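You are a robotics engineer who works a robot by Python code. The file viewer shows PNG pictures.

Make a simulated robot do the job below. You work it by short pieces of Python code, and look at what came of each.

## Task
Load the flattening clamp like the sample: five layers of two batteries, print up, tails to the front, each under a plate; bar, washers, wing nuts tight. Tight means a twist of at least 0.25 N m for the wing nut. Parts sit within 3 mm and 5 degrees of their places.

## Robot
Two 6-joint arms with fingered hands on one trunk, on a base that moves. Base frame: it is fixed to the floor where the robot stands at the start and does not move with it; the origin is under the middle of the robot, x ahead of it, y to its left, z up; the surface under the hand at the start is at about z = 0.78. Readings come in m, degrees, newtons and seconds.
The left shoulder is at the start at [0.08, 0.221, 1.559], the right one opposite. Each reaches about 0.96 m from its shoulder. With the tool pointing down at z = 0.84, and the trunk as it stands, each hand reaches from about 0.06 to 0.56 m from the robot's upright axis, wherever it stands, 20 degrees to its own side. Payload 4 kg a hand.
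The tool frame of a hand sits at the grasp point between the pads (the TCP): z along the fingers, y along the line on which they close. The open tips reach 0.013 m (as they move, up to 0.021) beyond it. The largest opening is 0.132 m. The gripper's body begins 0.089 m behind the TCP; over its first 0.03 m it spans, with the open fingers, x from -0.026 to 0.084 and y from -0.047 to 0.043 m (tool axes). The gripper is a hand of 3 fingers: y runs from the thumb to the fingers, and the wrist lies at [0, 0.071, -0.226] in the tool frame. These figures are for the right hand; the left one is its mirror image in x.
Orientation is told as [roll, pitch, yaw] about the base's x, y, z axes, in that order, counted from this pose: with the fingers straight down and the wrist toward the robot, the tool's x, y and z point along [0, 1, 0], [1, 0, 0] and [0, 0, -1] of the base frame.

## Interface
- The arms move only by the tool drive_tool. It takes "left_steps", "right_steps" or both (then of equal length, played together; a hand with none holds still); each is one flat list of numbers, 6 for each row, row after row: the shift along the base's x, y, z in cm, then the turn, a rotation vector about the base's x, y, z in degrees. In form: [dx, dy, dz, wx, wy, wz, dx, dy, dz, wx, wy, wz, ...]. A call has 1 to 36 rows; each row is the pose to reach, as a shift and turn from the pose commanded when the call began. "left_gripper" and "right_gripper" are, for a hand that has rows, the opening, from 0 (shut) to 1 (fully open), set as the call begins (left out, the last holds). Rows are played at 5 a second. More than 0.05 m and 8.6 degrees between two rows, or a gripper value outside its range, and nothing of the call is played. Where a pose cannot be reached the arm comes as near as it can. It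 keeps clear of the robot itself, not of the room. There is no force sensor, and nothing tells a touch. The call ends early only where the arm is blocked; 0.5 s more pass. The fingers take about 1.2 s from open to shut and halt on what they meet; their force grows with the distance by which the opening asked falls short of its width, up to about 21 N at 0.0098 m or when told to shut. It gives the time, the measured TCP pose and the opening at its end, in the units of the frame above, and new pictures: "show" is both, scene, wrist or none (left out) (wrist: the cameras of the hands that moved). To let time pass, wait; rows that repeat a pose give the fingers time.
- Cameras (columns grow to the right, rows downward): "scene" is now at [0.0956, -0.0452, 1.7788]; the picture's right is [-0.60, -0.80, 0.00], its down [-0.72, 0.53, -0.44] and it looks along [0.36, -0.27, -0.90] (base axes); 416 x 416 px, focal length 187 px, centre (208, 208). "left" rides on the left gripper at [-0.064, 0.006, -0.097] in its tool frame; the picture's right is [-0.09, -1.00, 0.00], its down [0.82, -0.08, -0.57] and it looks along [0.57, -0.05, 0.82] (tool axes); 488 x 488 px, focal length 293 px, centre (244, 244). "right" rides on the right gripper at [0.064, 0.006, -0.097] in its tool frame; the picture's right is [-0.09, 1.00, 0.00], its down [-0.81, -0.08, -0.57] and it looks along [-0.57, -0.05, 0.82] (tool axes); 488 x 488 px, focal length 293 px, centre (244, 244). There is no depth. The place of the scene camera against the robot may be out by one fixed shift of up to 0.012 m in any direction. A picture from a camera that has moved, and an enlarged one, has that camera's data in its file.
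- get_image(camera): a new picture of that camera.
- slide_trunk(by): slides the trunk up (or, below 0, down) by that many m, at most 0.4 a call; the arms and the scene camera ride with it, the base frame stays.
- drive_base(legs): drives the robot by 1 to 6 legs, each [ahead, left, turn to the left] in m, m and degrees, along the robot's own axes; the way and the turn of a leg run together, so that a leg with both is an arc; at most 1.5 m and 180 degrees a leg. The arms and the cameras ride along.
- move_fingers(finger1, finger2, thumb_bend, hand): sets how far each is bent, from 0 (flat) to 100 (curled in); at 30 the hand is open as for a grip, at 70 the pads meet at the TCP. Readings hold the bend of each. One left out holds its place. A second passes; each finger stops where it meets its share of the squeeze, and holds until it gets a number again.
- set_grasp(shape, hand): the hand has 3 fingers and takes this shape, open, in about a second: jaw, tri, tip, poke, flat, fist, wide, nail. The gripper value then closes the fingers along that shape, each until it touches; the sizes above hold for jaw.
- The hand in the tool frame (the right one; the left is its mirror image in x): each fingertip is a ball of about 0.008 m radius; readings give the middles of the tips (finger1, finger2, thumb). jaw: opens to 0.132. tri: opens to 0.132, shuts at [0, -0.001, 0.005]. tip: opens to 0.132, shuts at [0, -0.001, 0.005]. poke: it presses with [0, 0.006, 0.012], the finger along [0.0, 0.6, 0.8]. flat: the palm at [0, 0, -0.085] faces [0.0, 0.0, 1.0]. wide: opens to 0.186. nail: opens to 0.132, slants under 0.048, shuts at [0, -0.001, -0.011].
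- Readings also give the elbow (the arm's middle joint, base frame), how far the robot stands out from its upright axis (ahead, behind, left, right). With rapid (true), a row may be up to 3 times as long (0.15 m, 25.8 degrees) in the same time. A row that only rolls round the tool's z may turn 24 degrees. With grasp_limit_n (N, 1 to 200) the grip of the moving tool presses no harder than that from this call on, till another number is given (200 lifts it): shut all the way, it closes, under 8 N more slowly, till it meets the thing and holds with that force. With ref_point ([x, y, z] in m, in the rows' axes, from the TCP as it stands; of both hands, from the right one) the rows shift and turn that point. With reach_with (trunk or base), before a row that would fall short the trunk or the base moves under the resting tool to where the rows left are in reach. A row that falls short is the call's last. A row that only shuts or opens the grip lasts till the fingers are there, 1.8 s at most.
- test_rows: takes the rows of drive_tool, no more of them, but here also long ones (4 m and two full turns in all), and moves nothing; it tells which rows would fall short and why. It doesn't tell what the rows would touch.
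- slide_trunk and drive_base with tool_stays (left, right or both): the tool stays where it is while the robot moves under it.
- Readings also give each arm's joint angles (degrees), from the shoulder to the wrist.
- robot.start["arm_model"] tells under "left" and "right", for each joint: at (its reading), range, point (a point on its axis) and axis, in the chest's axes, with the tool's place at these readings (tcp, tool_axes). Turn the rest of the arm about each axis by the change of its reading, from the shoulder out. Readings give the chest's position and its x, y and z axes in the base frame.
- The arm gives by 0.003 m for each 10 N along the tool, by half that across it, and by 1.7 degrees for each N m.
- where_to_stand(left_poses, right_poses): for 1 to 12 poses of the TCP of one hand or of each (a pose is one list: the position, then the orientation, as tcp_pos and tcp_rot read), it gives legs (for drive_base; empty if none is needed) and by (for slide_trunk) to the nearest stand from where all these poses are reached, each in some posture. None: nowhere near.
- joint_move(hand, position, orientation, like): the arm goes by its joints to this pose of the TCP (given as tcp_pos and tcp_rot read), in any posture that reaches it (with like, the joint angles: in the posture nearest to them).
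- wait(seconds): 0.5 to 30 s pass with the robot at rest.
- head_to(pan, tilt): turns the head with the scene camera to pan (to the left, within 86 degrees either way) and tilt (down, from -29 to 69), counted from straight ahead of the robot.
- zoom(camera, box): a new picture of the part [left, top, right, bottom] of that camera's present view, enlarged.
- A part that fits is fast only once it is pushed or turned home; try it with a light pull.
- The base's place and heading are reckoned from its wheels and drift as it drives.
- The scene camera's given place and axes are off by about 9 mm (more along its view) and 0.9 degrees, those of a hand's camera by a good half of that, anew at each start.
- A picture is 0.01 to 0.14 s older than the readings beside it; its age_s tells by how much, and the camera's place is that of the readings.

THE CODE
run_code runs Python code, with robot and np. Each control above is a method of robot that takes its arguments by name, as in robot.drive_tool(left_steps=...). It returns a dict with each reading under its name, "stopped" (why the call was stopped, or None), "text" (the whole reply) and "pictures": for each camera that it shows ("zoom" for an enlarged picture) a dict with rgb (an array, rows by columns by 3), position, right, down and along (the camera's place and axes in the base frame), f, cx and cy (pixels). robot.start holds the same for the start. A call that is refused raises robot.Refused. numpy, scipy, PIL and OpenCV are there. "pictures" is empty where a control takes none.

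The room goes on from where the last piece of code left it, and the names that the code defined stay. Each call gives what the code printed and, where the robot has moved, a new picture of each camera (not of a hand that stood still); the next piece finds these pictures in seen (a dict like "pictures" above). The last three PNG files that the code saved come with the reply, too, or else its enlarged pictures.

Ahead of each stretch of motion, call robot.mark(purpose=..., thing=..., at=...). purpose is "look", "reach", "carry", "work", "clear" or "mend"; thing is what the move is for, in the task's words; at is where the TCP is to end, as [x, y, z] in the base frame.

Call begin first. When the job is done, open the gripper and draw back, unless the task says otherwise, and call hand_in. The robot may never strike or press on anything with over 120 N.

Request:
begin()

```text
The code runs in /workdir/runs/start0.
t: 0.0
left_tcp_pos: [0.602, -0.0497, 1.0247]
left_tcp_rot: [0.1, 0.0, 0.0]
left_grip_width: 0.132
left_shape: jaw
left_bend: [30.0, 30.0, 30.0]
left_fingertips: [[-0.0116, 0.0744, 0.0049], [0.0119, 0.0746, 0.0051], [0.0002, -0.0746, 0.0034]]
left_joint angles: [-24.6, 52.6, 0.0, 25.2, 17.0, -114.1, 26.5]
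left_elbow: [0.3696, 0.0885, 1.3602]
right_tcp_pos: [0.5991, -0.2213, 0.9427]
right_tcp_rot: [0.0, 0.1, 0.0]
right_grip_width: 0.1323
right_shape: jaw
right_bend: [30.0, 30.0, 30.0]
right_fingertips: [[0.0126, 0.0743, 0.0051], [-0.0118, 0.0745, 0.0051], [-0.0001, -0.075, 0.0041]]
right_joint angles: [0.0, 38.7, 0.0, 37.4, 0.0, -116.0, 0.0]
right_elbow: [0.3484, -0.2199, 1.2908]
trunk travel left (down, up): [-0.811, 0.029]
robot x, y, heading: [-0.0014, 0.0, 0.1]
stands out: [0.738, 0.29, 0.315, 0.294]
chest position: [0.0065, -0.0008, 1.5582]
chest axes: [[1.0, 0.0, -0.0037], [0.0, 1.0, 0.0008], [0.0037, -0.0008, 1.0]]
head pan, tilt: [-36.6, 63.5]
at 0 s; pictures: scene, right, left
```

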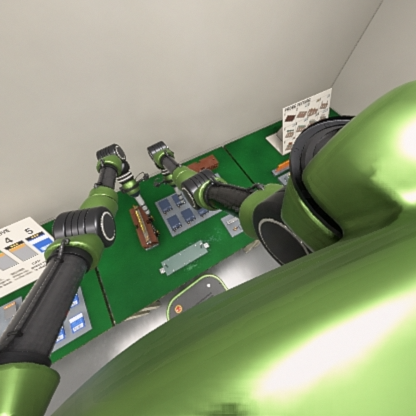

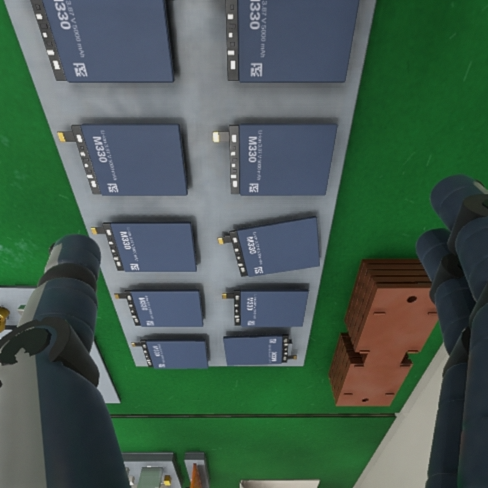

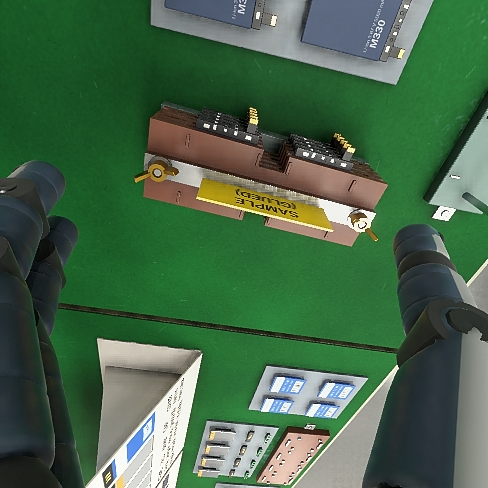

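```python
import json
print(robot.start.keys())
print(json.dumps({k:v for k,v in robot.start.items() if k not in('pictures','text')},default=str)[:6000])
from PIL import Image
def save(p,name): Image.fromarray(np.asarray(p['rgb']).astype(np.uint8)).save(name)
r=robot.zoom(camera='scene',box=[110,140,270,300])
print(r['text'])
p=r['pictures']['zoom']; print({k:v for k,v in p.items() if k!='rgb'}, p['rgb'].shape)
save(p,'z1.png')
```

```text
dict_keys(['stopped', 'text', 't', 'left_tcp_pos', 'left_tcp_rot', 'left_grip_width', 'left_shape', 'left_bend', 'left_fingertips', 'left_joint angles', 'left_elbow', 'right_tcp_pos', 'right_tcp_rot', 'right_grip_width', 'right_shape', 'right_bend', 'right_fingertips', 'right_joint angles', 'right_elbow', 'trunk travel left (down, up)', 'robot x, y, heading', 'stands out', 'chest position', 'chest axes', 'head pan, tilt', 'pictures', 'arm_model'])
{"stopped": null, "t": 0.0, "left_tcp_pos": [0.602, -0.0497, 1.0247], "left_tcp_rot": [0.1, 0.0, 0.0], "left_grip_width": 0.132, "left_shape": "jaw", "left_bend": [30.0, 30.0, 30.0], "left_fingertips": [[-0.0116, 0.0744, 0.0049], [0.0119, 0.0746, 0.0051], [0.0002, -0.0746, 0.0034]], "left_joint angles": [-24.6, 52.6, 0.0, 25.2, 17.0, -114.1, 26.5], "left_elbow": [0.3696, 0.0885, 1.3602], "right_tcp_pos": [0.5991, -0.2213, 0.9427], "right_tcp_rot": [0.0, 0.1, 0.0], "right_grip_width": 0.1323, "right_shape": "jaw", "right_bend": [30.0, 30.0, 30.0], "right_fingertips": [[0.0126, 0.0743, 0.0051], [-0.0118, 0.0745, 0.0051], [-0.0001, -0.075, 0.0041]], "right_joint angles": [0.0, 38.7, 0.0, 37.4, 0.0, -116.0, 0.0], "right_elbow": [0.3484, -0.2199, 1.2908], "trunk travel left (down, up)": [-0.811, 0.029], "robot x, y, heading": [-0.0014, 0.0, 0.1], "stands out": [0.738, 0.29, 0.315, 0.294], "chest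 position": [0.0065, -0.0008, 1.5582], "chest axes": [[1.0, 0.0, -0.0037], [0.0, 1.0, 0.0008], [0.0037, -0.0008, 1.0]], "head pan, tilt": [-36.6, 63.5], "arm_model": {"left": {"at": [-24.64, 52.64, 0.0, 25.23, 17.0, -114.12, 26.5], "range": [[-107.0, 107.0], [-66.0, 124.0], [0.0, 0.0], [2.0, 147.0], [-164.0, 164.0], [-115.0, 115.0], [-172.0, 172.0]], "point": [[0.0739, 0.2222, 0.1038], [0.0743, 0.2221, 0.0002], [0.1558, 0.1847, -0.0677], [0.3669, 0.088, -0.196], [0.4571, 0.0467, -0.2557], [0.6639, -0.0481, -0.3038], [0.6193, -0.0481, -0.3576]], "axis": [[-0.0037, 0.0008, 1.0], [-0.417, -0.9089, -0.0008], [0.0, 0.0, 0.0], [-0.417, -0.9089, -0.0008], [-0.8894, 0.4078, 0.2065], [-0.344, -0.8946, 0.2853], [0.6382, 0.0001, 0.7698]], "slides": [false, false, false, false, false, false, false], "tcp": [0.5946, -0.0482, -0.5298], "tool_axes": [[0.0006, 1.0, -0.0006], [1.0, -0.0005, 0.0059], [0.0059, -0.0006, -1.0]]}, "right": {"at": [0.0, 38.69, 0.0, 37.41, 0.0, -115.96, 0.01], "range": [[-107.0, 107.0], [-66.0, 124.0], [0.0, 0.0], [2.0, 147.0], [-164.0, 164.0], [-115.0, 115.0], [-172.0, 172.0]], "point": [[0.0739, -0.2195, 0.1042], [0.0743, -0.2196, 0.0006], [0.145, -0.2196, -0.087], [0.3393, -0.2198, -0.2674], [0.4367, -0.2198, -0.3302], [0.6626, -0.2199, -0.3852], [0.618, -0.2199, -0.4391]], "axis": [[0.0037, -0.0008, -1.0], [0.0, -1.0, 0.0008], [0.0, 0.0, 0.0], [0.0, -1.0, 0.0008], [0.9716, -0.0002, -0.2366], [0.0, -1.0, 0.0008], [-0.6381, -0.0007, -0.77]], "slides": [false, false, false, false, false, false, false], "tcp": [0.5933, -0.2201, -0.6112], "tool_axes": [[0.0, 1.0, -0.0009], [1.0, 0.0, 0.0061], [0.0061, -0.0009, -1.0]]}}}
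2.60 times; it has an f, cx and cy of its own
{'position': array([ 0.0956, -0.0452,  1.7788]), 'right': array([-0.5956, -0.8033,  0.0015]), 'down': array([-0.7205,  0.5333, -0.4432]), 'along': array([ 0.3552, -0.2651, -0.8964]), 'f': 485.5, 'cx': 254.8, 'cy': 176.8, 'age_s': 0.045} (416, 416, 3)
at 0 s; pictures: z1.png
```

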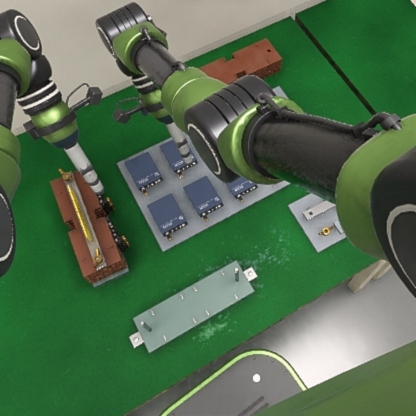

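```python
Z={}
def zoom(cam,box,name,up=2):
    r=robot.zoom(camera=cam,box=[float(b) for b in box]); p=r['pictures']['zoom']; Z[name]=p
    im=Image.fromarray(np.asarray(p['rgb']).astype(np.uint8))
    if up!=1: im=im.resize((im.width*up,im.height*up),Image.BICUBIC)
    im.save(name+'.png'); return p
zoom('scene',[110,193,180,263],'s_sample')
zoom('scene',[148,222,218,292],'s_clamp')
zoom('scene',[205,190,275,260],'s_parts')
```

```text
at 0 s; pictures: s_sample.png, s_clamp.png, s_parts.png
```

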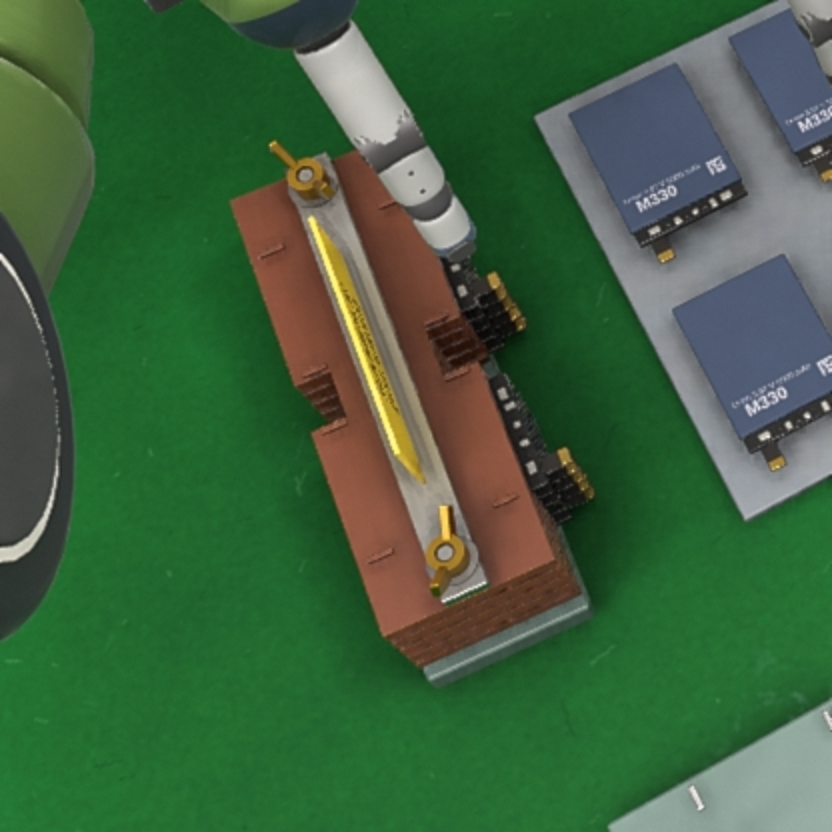

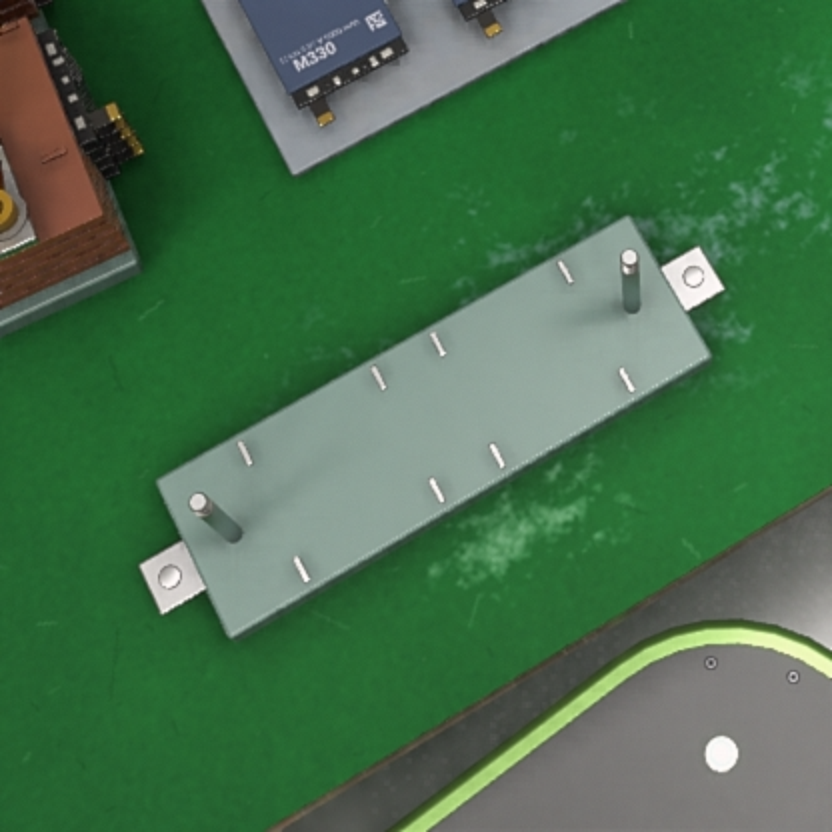

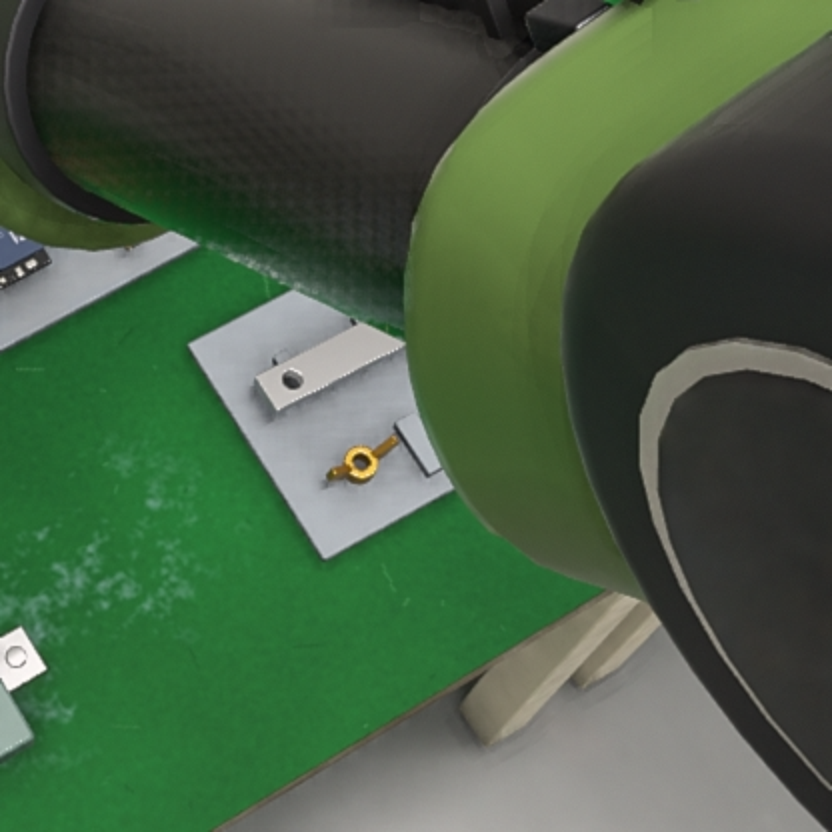

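```python
zoom('left',[125,80,275,230],'l_sample1')
zoom('left',[255,110,405,260],'l_sample2')
zoom('right',[300,245,460,420],'r_plates')
```

```text
at 0 s; pictures: l_sample1.png, l_sample2.png, r_plates.png
```

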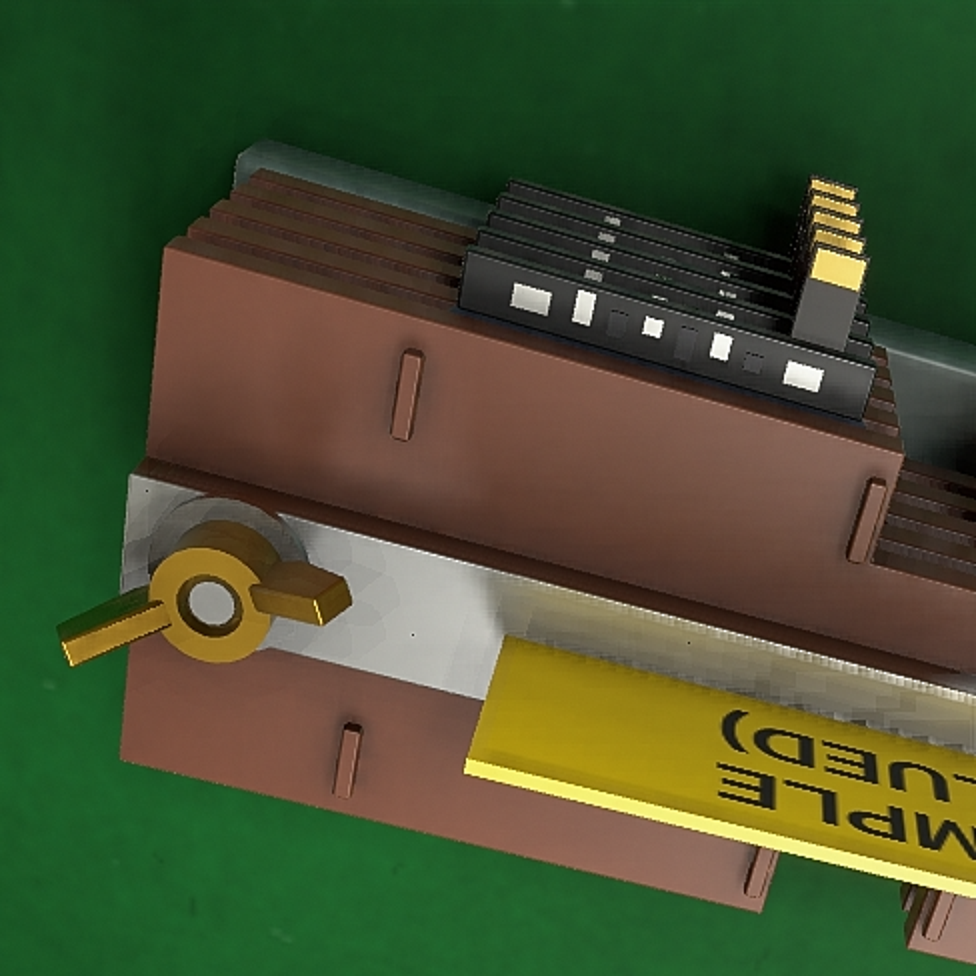

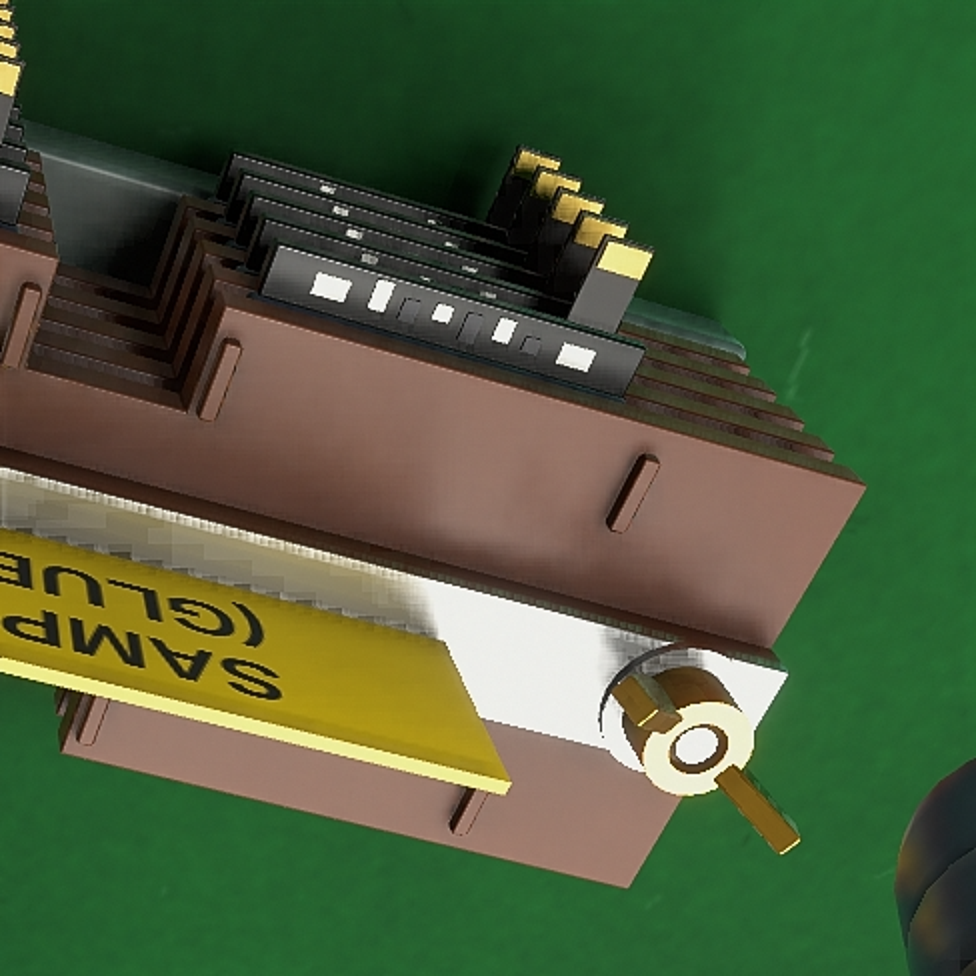

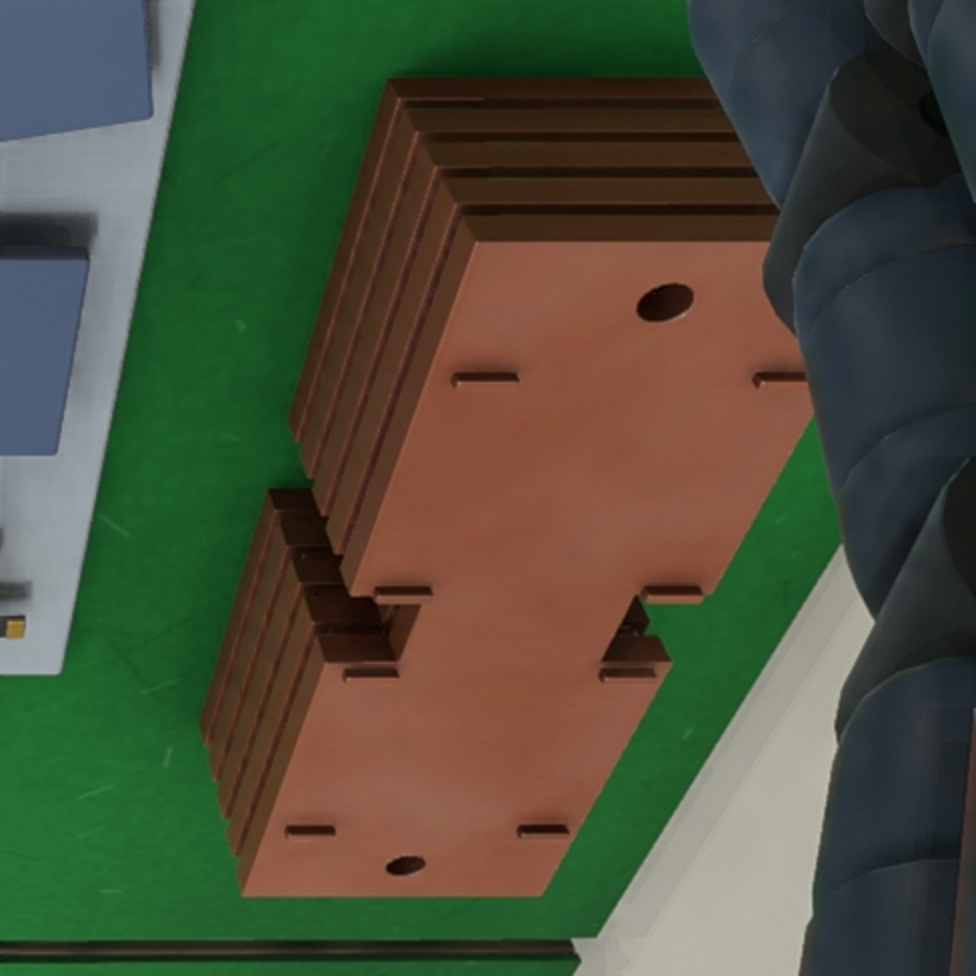

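```python
import cv2
from PIL import ImageDraw
from scipy.spatial.transform import Rotation as Rot
def cam(p): return {k:(np.array(p[k],float) if k in('position','right','down','along') else p[k]) for k in('position','right','down','along','f','cx','cy')}
def proj(p,X):
    X=np.asarray(X,float); d=X-np.asarray(p['position'])
    z=d@np.asarray(p['along'])
    return np.stack([p['cx']+p['f']*(d@np.asarray(p['right']))/z, p['cy']+p['f']*(d@np.asarray(p['down']))/z],-1)
def ray(p,u,v):
    d=np.asarray(p['along'])+(u-p['cx'])/p['f']*np.asarray(p['right'])+(v-p['cy'])/p['f']*np.asarray(p['down'])
    return d/np.linalg.norm(d)
def hit(p,u,v,z):
    d=ray(p,u,v); o=np.asarray(p['position']); return o+d*(z-o[2])/d[2]
def tri(obs):
    A=np.zeros((3,3)); b=np.zeros(3)
    for p,u,v in obs:
        d=ray(p,u,v); M=np.eye(3)-np.outer(d,d); A+=M; b+=M@np.asarray(p['position'])
    X=np.linalg.solve(A,b)
    res=[np.linalg.norm(np.cross(X-np.asarray(p['position']),ray(p,u,v))) for p,u,v in obs]
    return X,np.round(np.array(res)*1000,2)
def tiles(camname,box=None,zf=4):
    base=robot.get_image(camera=camname)['pictures'][camname]
    W=base['rgb'].shape[1]
    if box is None: box=[0,0,W,W]
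    s=W/zf; out=[base]
    nx=max(1,int(np.ceil((box[2]-box[0])/(s-3)))); ny=max(1,int(np.ceil((box[3]-box[1])/(s-3))))
    for i in range(nx):
        for j in range(ny):
            l=min(max(0,box[0]+i*(s-3)),W-s); t=min(max(0,box[1]+j*(s-3)),W-s)
            out.append(robot.zoom(camera=camname,box=[float(l),float(t),float(l+s),float(t+s)])['pictures']['zoom'])
    return out
def ortho(ps,z,xr,yr,res=0.0005,name=None,grid=0.02,marks=None):
    # top view: up = +x, left = +y
    if isinstance(ps,dict): ps=[ps]
    H=int(round((xr[1]-xr[0])/res)); W=int(round((yr[1]-yr[0])/res))
    xs=xr[1]-(np.arange(H)+.5)*res; ys=yr[1]-(np.arange(W)+.5)*res
    X=np.stack(list(np.meshgrid(xs,ys,indexing='ij'))+[np.full((H,W),z)],-1)
    out=np.zeros((H,W,3),np.uint8)
    for p in ps:
        uv=proj(p,X); im=np.asarray(p['rgb']).astype(np.uint8)
        front=((X-np.asarray(p['position']))@np.asarray(p['along']))>0.01
        m=front&(uv[...,0]>1)&(uv[...,0]<im.shape[1]-1)&(uv[...,1]>1)&(uv[...,1]<im.shape[0]-1)
        if not m.any(): continue
        w=cv2.remap(im,(uv[...,0]-.5).astype(np.float32),(uv[...,1]-.5).astype(np.float32),cv2.INTER_CUBIC)
        out[m]=w[m]
    if name:
        I=Image.fromarray(out); D=ImageDraw.Draw(I)
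        if grid:
            for x in np.arange(np.ceil(xr[0]/grid)*grid,xr[1],grid):
                v=(xr[1]-x)/res; D.line([0,v,8,v],fill='yellow'); D.text((10,v-5),'%.3f'%x,fill='yellow')
                for y in np.arange(np.ceil(yr[0]/grid)*grid,yr[1],grid):
                    u=(yr[1]-y)/res; D.line([u-2,v,u+2,v],fill='yellow'); D.line([u,v-2,u,v+2],fill='yellow')
            for k,y in enumerate(np.arange(np.ceil(yr[0]/grid)*grid,yr[1],grid)):
                u=(yr[1]-y)/res; D.line([u,0,u,8],fill='yellow'); D.text((u-14,10+10*(k%2)),'%.3f'%y,fill='yellow')
        for mk in (marks or []):
            mk=np.atleast_2d(mk); pts=[((yr[1]-q[1])/res,(xr[1]-q[0])/res) for q in mk]
            if len(pts)==1:
                u,v=pts[0]; D.line([u-5,v,u+5,v],fill='red'); D.line([u,v-5,u,v+5],fill='red')
            else: D.line(pts,fill='red')
        I.save(name+'.png')
    return out
S0=tiles('scene',[100,140,280,300],6)
R0=tiles('right',None,3); L0=tiles('left',None,3)
for n,t in (('s',S0),('r',R0),('l',L0)): print(n,cam(t[0]))
ortho(S0,0.78,(0.25,0.85),(-0.65,0.15),0.0008,'o_s',0.05)
ortho(R0,0.78,(0.25,0.85),(-0.65,0.15),0.0008,'o_r',0.05)
ortho(L0,0.78,(0.25,0.85),(-0.65,0.15),0.0008,'o_l',0.05);
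```

```text
s {'position': array([ 0.0956, -0.0452,  1.7788]), 'right': array([-0.5956, -0.8033,  0.0015]), 'down': array([-0.7205,  0.5333, -0.4432]), 'along': array([ 0.3552, -0.2651, -0.8964]), 'f': 186.7, 'cx': 208.0, 'cy': 208.0}
r {'position': array([ 0.6069, -0.1594,  1.0389]), 'right': array([ 9.957e-01, -9.290e-02, -7.000e-04]), 'down': array([-0.0756, -0.8153,  0.5741]), 'along': array([-0.0539, -0.5717, -0.8187]), 'f': 293.2, 'cx': 244.0, 'cy': 244.0}
l {'position': array([ 0.608 , -0.1151,  1.1204]), 'right': array([-0.9956, -0.093 ,  0.001 ]), 'down': array([-0.0754,  0.8141,  0.5757]), 'along': array([-0.0543,  0.5732, -0.8176]), 'f': 293.2, 'cx': 244.0, 'cy': 244.0}
at 0 s; pictures: o_s.png, o_r.png, o_l.png
```

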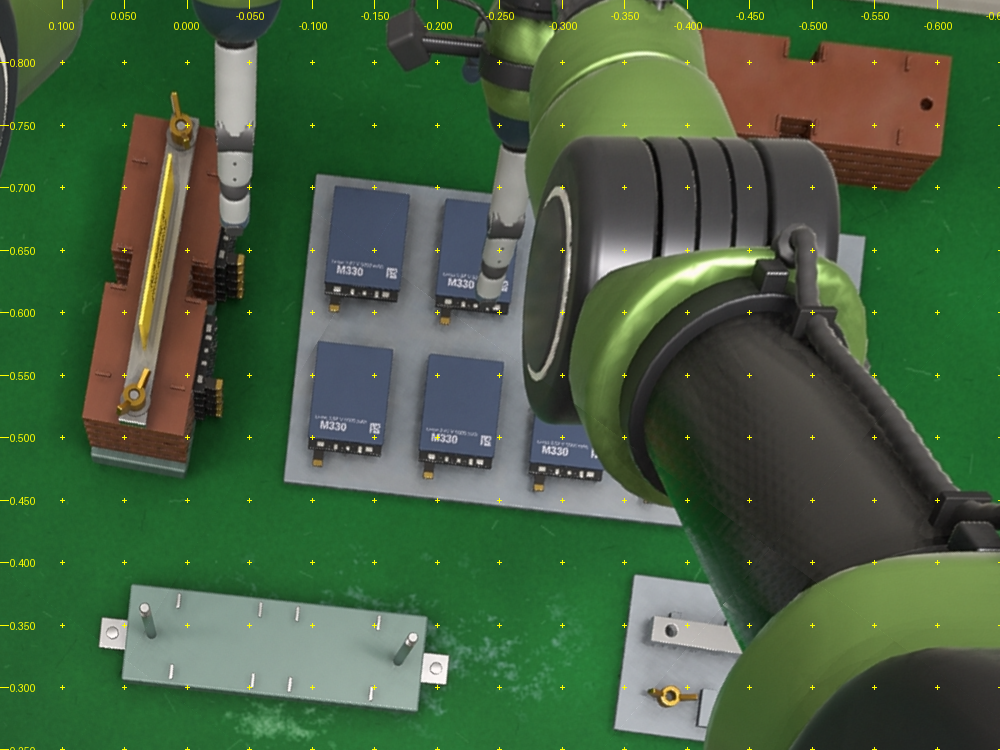

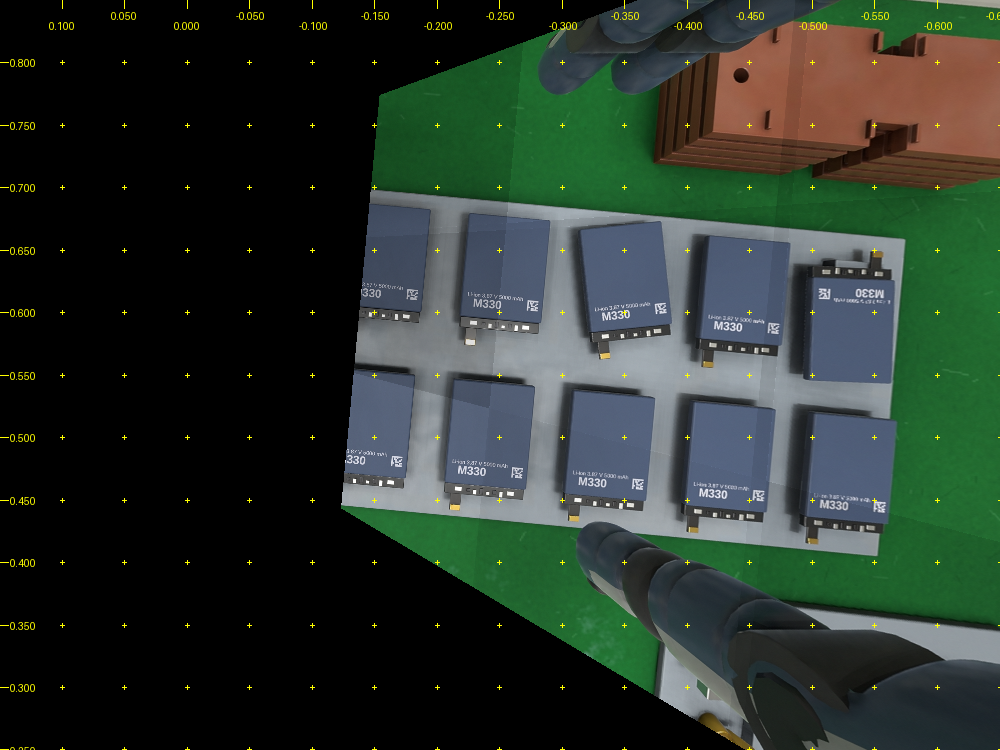

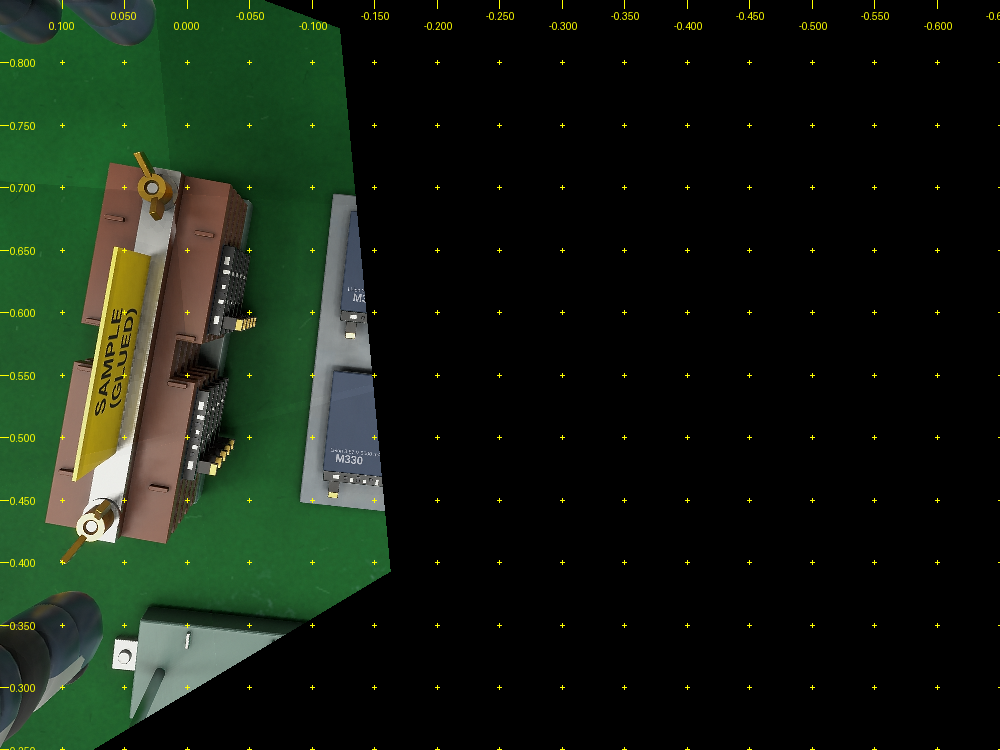

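```python
zoom('right',[45,100,205,260],'r_b1')
zoom('right',[200,100,360,260],'r_b2')
zoom('right',[200,270,320,390],'r_b3')
```

```text
at 0 s; pictures: r_b1.png, r_b2.png, r_b3.png
```

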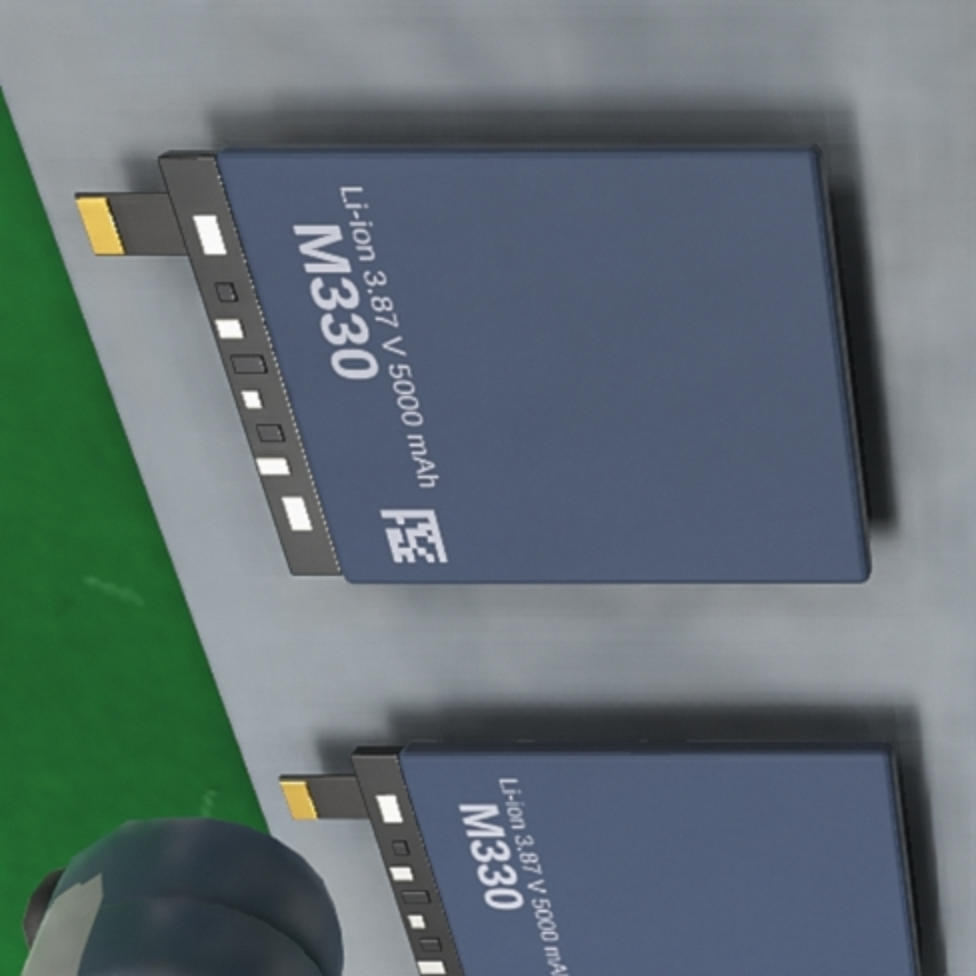

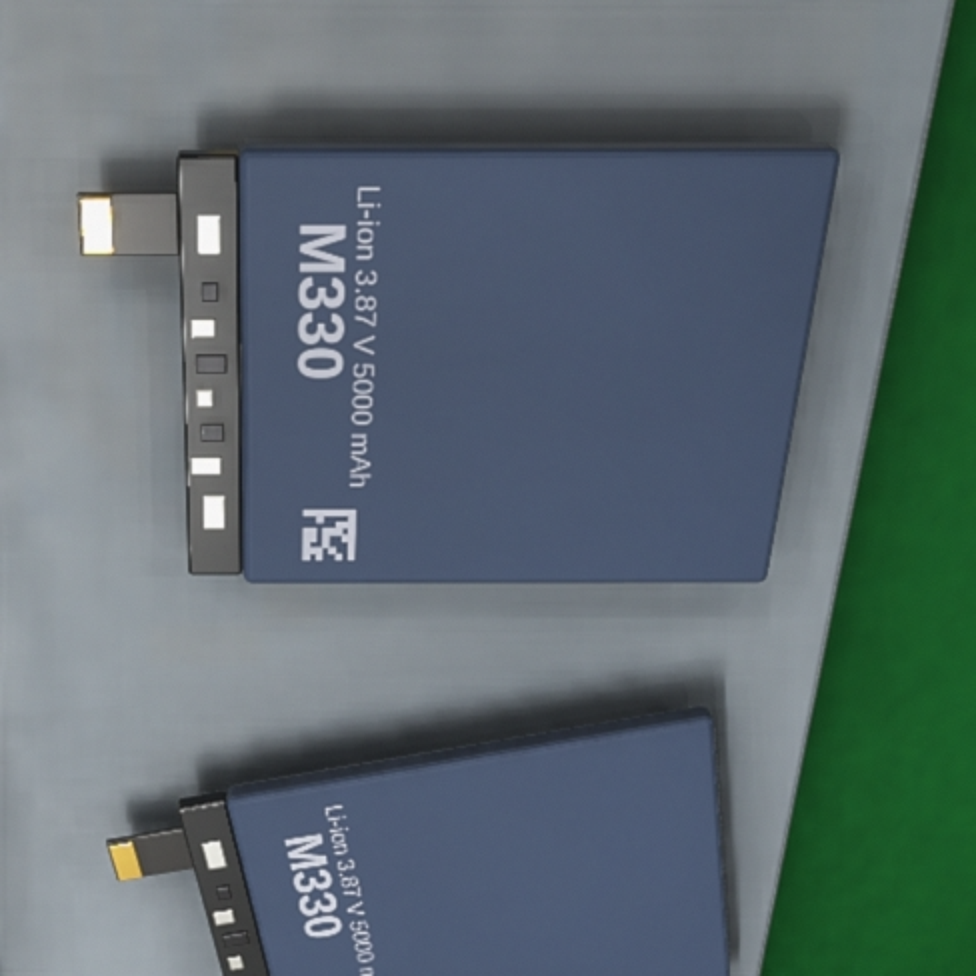

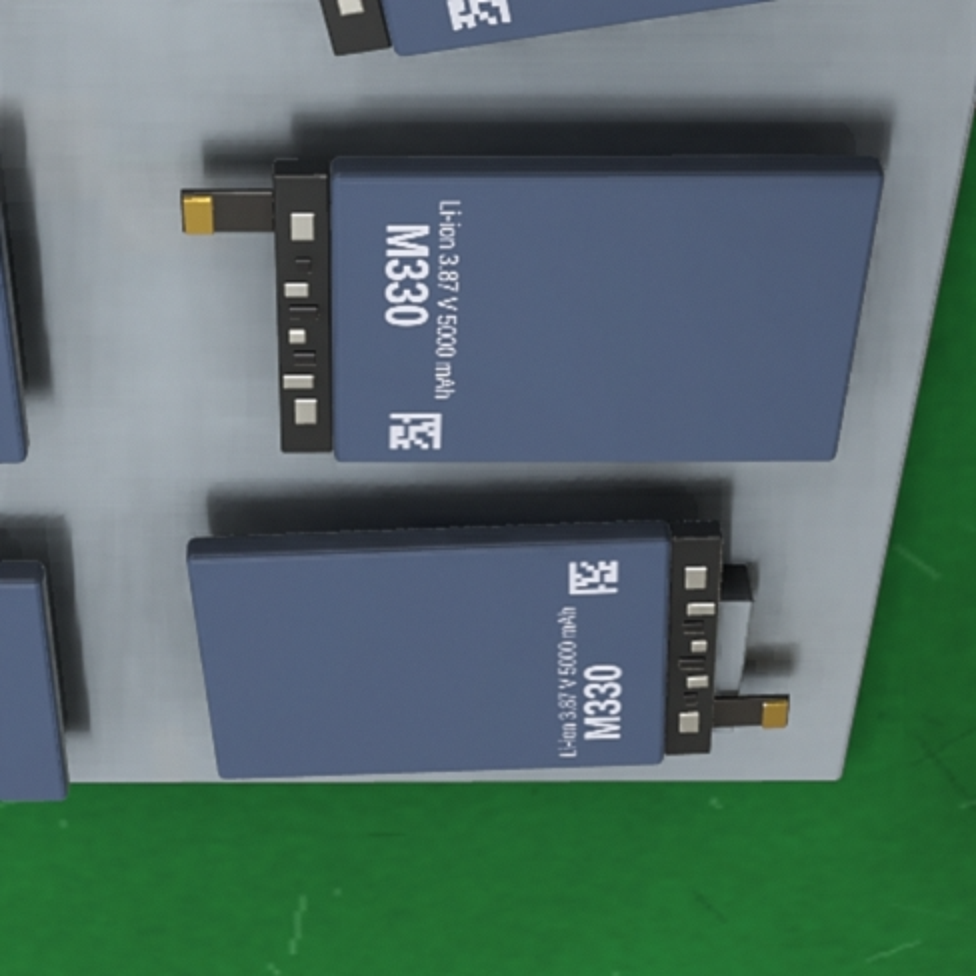

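```python
zoom('scene',[265,80,345,160],'s_sign')
zoom('scene',[0,200,140,340],'s_sign2')
Sall=tiles('scene',None,3)
ortho(Sall,0.78,(0.0,1.0),(-1.0,0.5),0.00125,'o_s',0.1);
```

```text
at 0 s; pictures: s_sign.png, s_sign2.png, o_s.png
```

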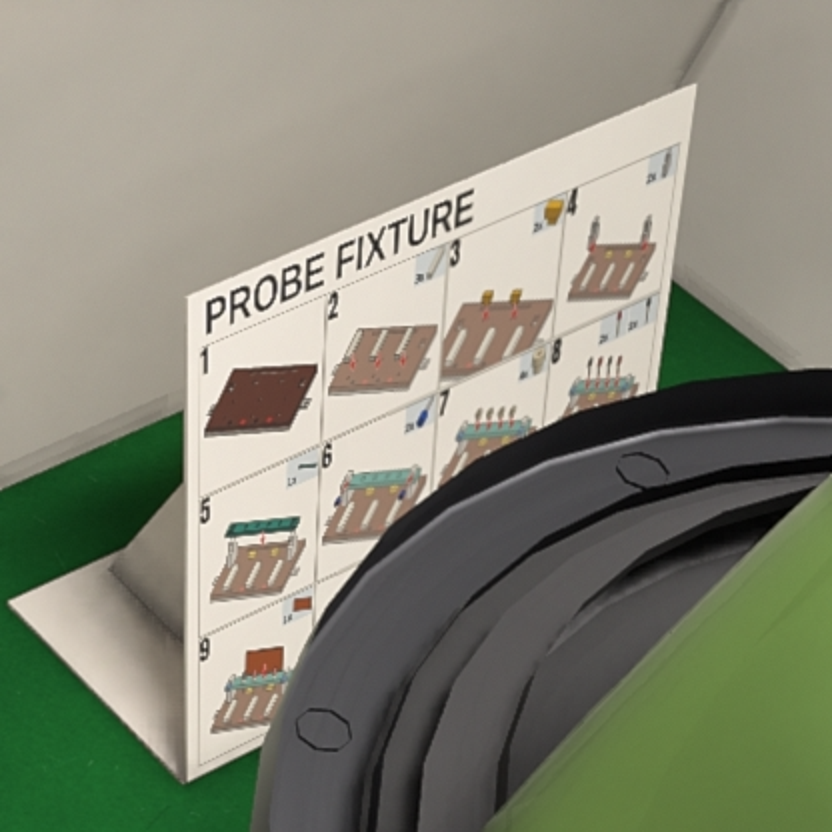

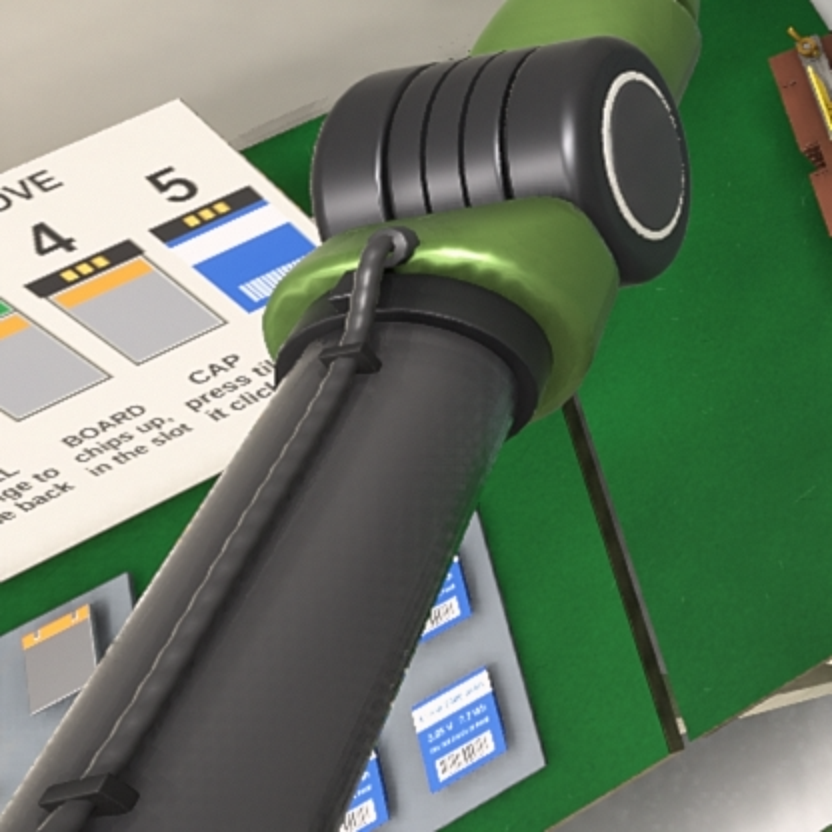

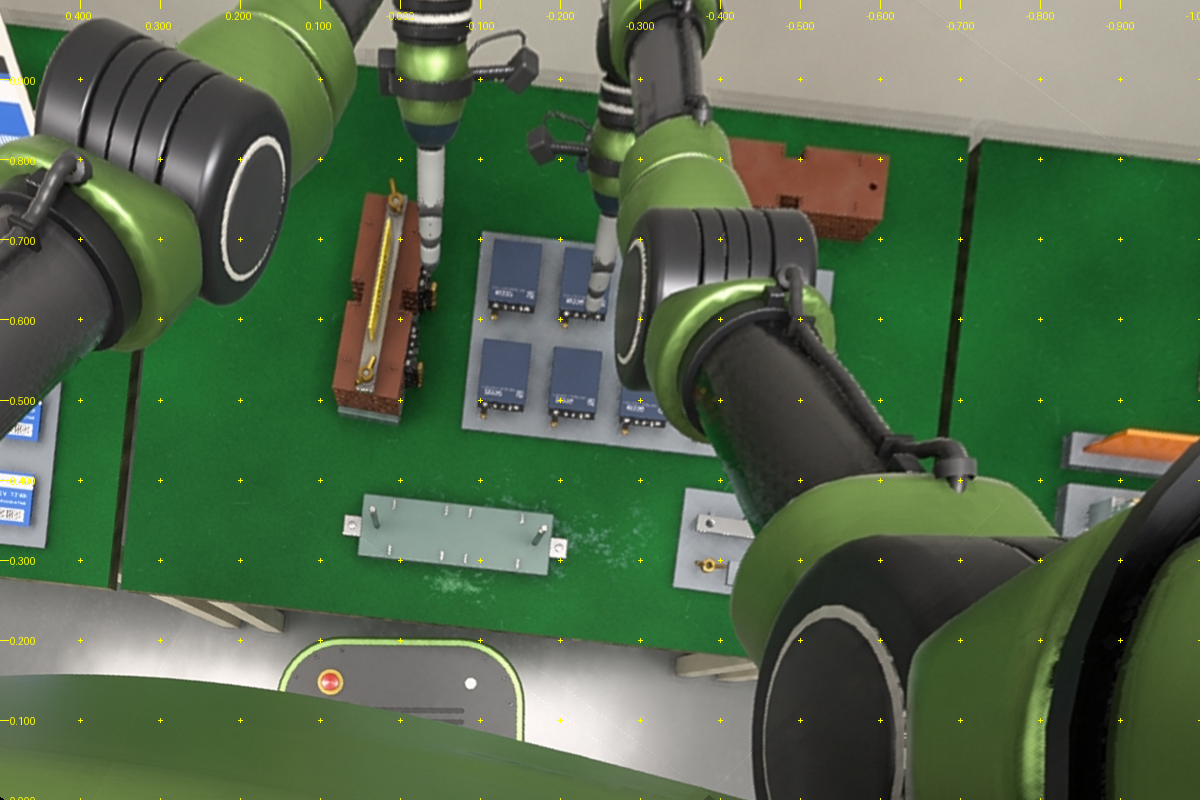

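```python
R_0=np.array([[0,1,0],[1,0,0],[0,0,-1.]]).T
def rpy2R(r): return Rot.from_euler('xyz',r,degrees=True).as_matrix()@R_0
def R2rpy(R): return Rot.from_matrix(R@R_0.T).as_euler('xyz',degrees=True)
st=robot.start
def overlay_tips(p,st,hand,name,up=2):
    P=np.array(st[hand+'_tcp_pos']); R=rpy2R(st[hand+'_tcp_rot'])
    im=Image.fromarray(np.asarray(p['rgb']).astype(np.uint8)); im=im.resize((im.width*up,im.height*up),Image.BICUBIC); D=ImageDraw.Draw(im)
    for t in st[hand+'_fingertips']:
        X=P+R@np.array(t); o=np.asarray(p['position']); d=X-o; L=np.linalg.norm(d); d/=L
        a=np.cross(d,[1,0,0.3]); a/=np.linalg.norm(a); b=np.cross(d,a)
        pts=[tuple(proj(p,X+0.008*(np.cos(k)*a+np.sin(k)*b))*up) for k in np.linspace(0,2*np.pi,40)]
        D.line(pts,fill='red')
    im.save(name+'.png')
overlay_tips(R0[0],st,'right','ov_r'); overlay_tips(L0[0],st,'left','ov_l')
AM=st['arm_model']
def fk(hand,q,full=False):
    m=AM[hand]; T=np.eye(4); pts=[]; axs=[]
    for i in range(7):
        a=np.array(m['axis'][i],float); c=np.array(m['point'][i],float)
        pts.append(T[:3,:3]@c+T[:3,3]); axs.append(T[:3,:3]@a)
        if np.linalg.norm(a)<.5: continue
        Rr=Rot.from_rotvec(a/np.linalg.norm(a)*np.radians(q[i]-m['at'][i])).as_matrix()
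        Ti=np.eye(4); Ti[:3,:3]=Rr; Ti[:3,3]=c-Rr@c; T=T@Ti
    P=T[:3,:3]@np.array(m['tcp'])+T[:3,3]; R=T[:3,:3]@np.array(m['tool_axes']).T
    return (P,R,np.array(pts),np.array(axs)) if full else (P,R)
IDX=[0,1,3,4,5,6]
def ik(hand,P,R,q0,chest=np.array([0.0065,-0.0008,1.5582]),head=0):
    Rc=Rot.from_euler('z',head,degrees=True).as_matrix()
    P=Rc.T@(np.array(P)-chest); R=Rc.T@R; q=np.array(q0,float)
    for it in range(60):
        p,r,pts,axs=fk(hand,q,True)
        e=np.r_[P-p,0.3*Rot.from_matrix(R@r.T).as_rotvec()]
        if np.linalg.norm(e)<2e-4: return q,True
        J=np.array([np.r_[np.cross(axs[i],p-pts[i]),0.3*axs[i]] for i in IDX]).T
        dq=J.T@np.linalg.solve(J@J.T+1e-4*np.eye(6),e); dq*=min(1,0.3/np.abs(dq).max())
        q[IDX]+=np.degrees(dq)
    return q,False
def margin(hand,q):
    rg=np.array(AM[hand]['range']); return min(min(q[i]-rg[i,0],rg[i,1]-q[i]) for i in IDX)
q0=np.array(AM['right']['at'])
pts={'clampL':(0.325,-0.03,0.80),'clampR':(0.315,-0.125,0.80),'studL':(0.33,0.025,0.87),'studR':(0.31,-0.18,0.87),'bFL':(0.51,-0.14,0.79),'bBL':(0.64,-0.15,0.79),'bFR':(0.47,-0.51,0.79),'bBR':(0.60,-0.52,0.79),'plate':(0.745,-0.48,0.80),'nut':(0.28,-0.40,0.79),'bar':(0.32,-0.48,0.79)}
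def yawrange(hand,P,chest,head=0):
    q,ok=ik(hand,P,rpy2R([0,0,0]),AM[hand]['at'],chest,head); out={}
    for sg in (1,-1):
        qq=q.copy()
        for y in range(0,241,10):
            qq,ok=ik(hand,P,rpy2R([0,0,sg*y]),qq,chest,head)
            out[sg*y]=ok and margin(hand,qq)>0
    return ''.join(('#' if out[y] else '.')+('|' if y in(-190,-100,-10,80,170) else '') for y in range(-240,241,10))
for ch in ([0.0065,0,1.40],[0.0065,0,1.25],[0.06,-0.15,1.35]):
    print(ch)
    for k,P in pts.items(): print('%7s'%k,yawrange('right',P,np.array(ch)))
```

```text
[0.0065, 0, 1.4]
 clampL ......|.....####|######...|.........|..#######|####...
 clampR ......|...######|#####....|.........|.########|##.....
  studL ......|......###|######...|.........|....#####|####...
  studR ......|..#######|##.......|.........|.########|#......
    bFL ......|..#######|#####....|.......##|#########|#......
    bBL ......|.........|.........|......#..|.........|.......
    bFR ...###|#########|#........|.########|#####....|.......
    bBR ....##|#######..|.........|......###|######...|.......
  plate ......|.........|.........|.........|.........|.......
    nut ...###|#######..|.........|...######|#####....|.......
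    bar ..####|#######..|.........|..#######|####.....|.......
[0.0065, 0, 1.25]
 clampL ......|.....####|###......|.........|......###|####...
 clampR ......|...######|#........|.........|....#####|##.....
  studL ......|......###|##.......|.........|........#|####...
  studR ......|.........|.........|.........|.........|.......
    bFL ......|..#######|#........|.........|..#######|#......
    bBL ......|..#######|###......|.........|#########|.......
    bFR ....##|######...|.........|......###|#####....|.......
    bBR ....##|#########|.........|....#####|######...|.......
  plate ......|....#....|.........|.........|.........|.......
    nut ...###|####.....|.........|......###|#####....|.......
    bar ..####|####.....|.........|......###|####.....|.......
[0.06, -0.15, 1.35]
 clampL ......|.......##|########.|.........|.....####|######.
 clampR ......|......###|#######..|.........|.....####|#####..
  studL ......|........#|#######..|.........|.......##|######.
  studR ......|......###|#####....|.........|......###|#####..
    bFL ......|....#####|######...|.........|..#######|###....
    bBL ......|...######|#######..|.......##|#########|##.....
    bFR .....#|#########|.........|......###|#######..|.......
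    bBR .....#|#########|#........|.....####|#######..|.......
  plate ......|.........|.........|.........|.........|.......
    nut ......|#########|.........|........#|########.|.......
    bar ....##|#######..|.........|......###|######...|.......
at 0 s; pictures: ov_r.png, ov_l.png
```

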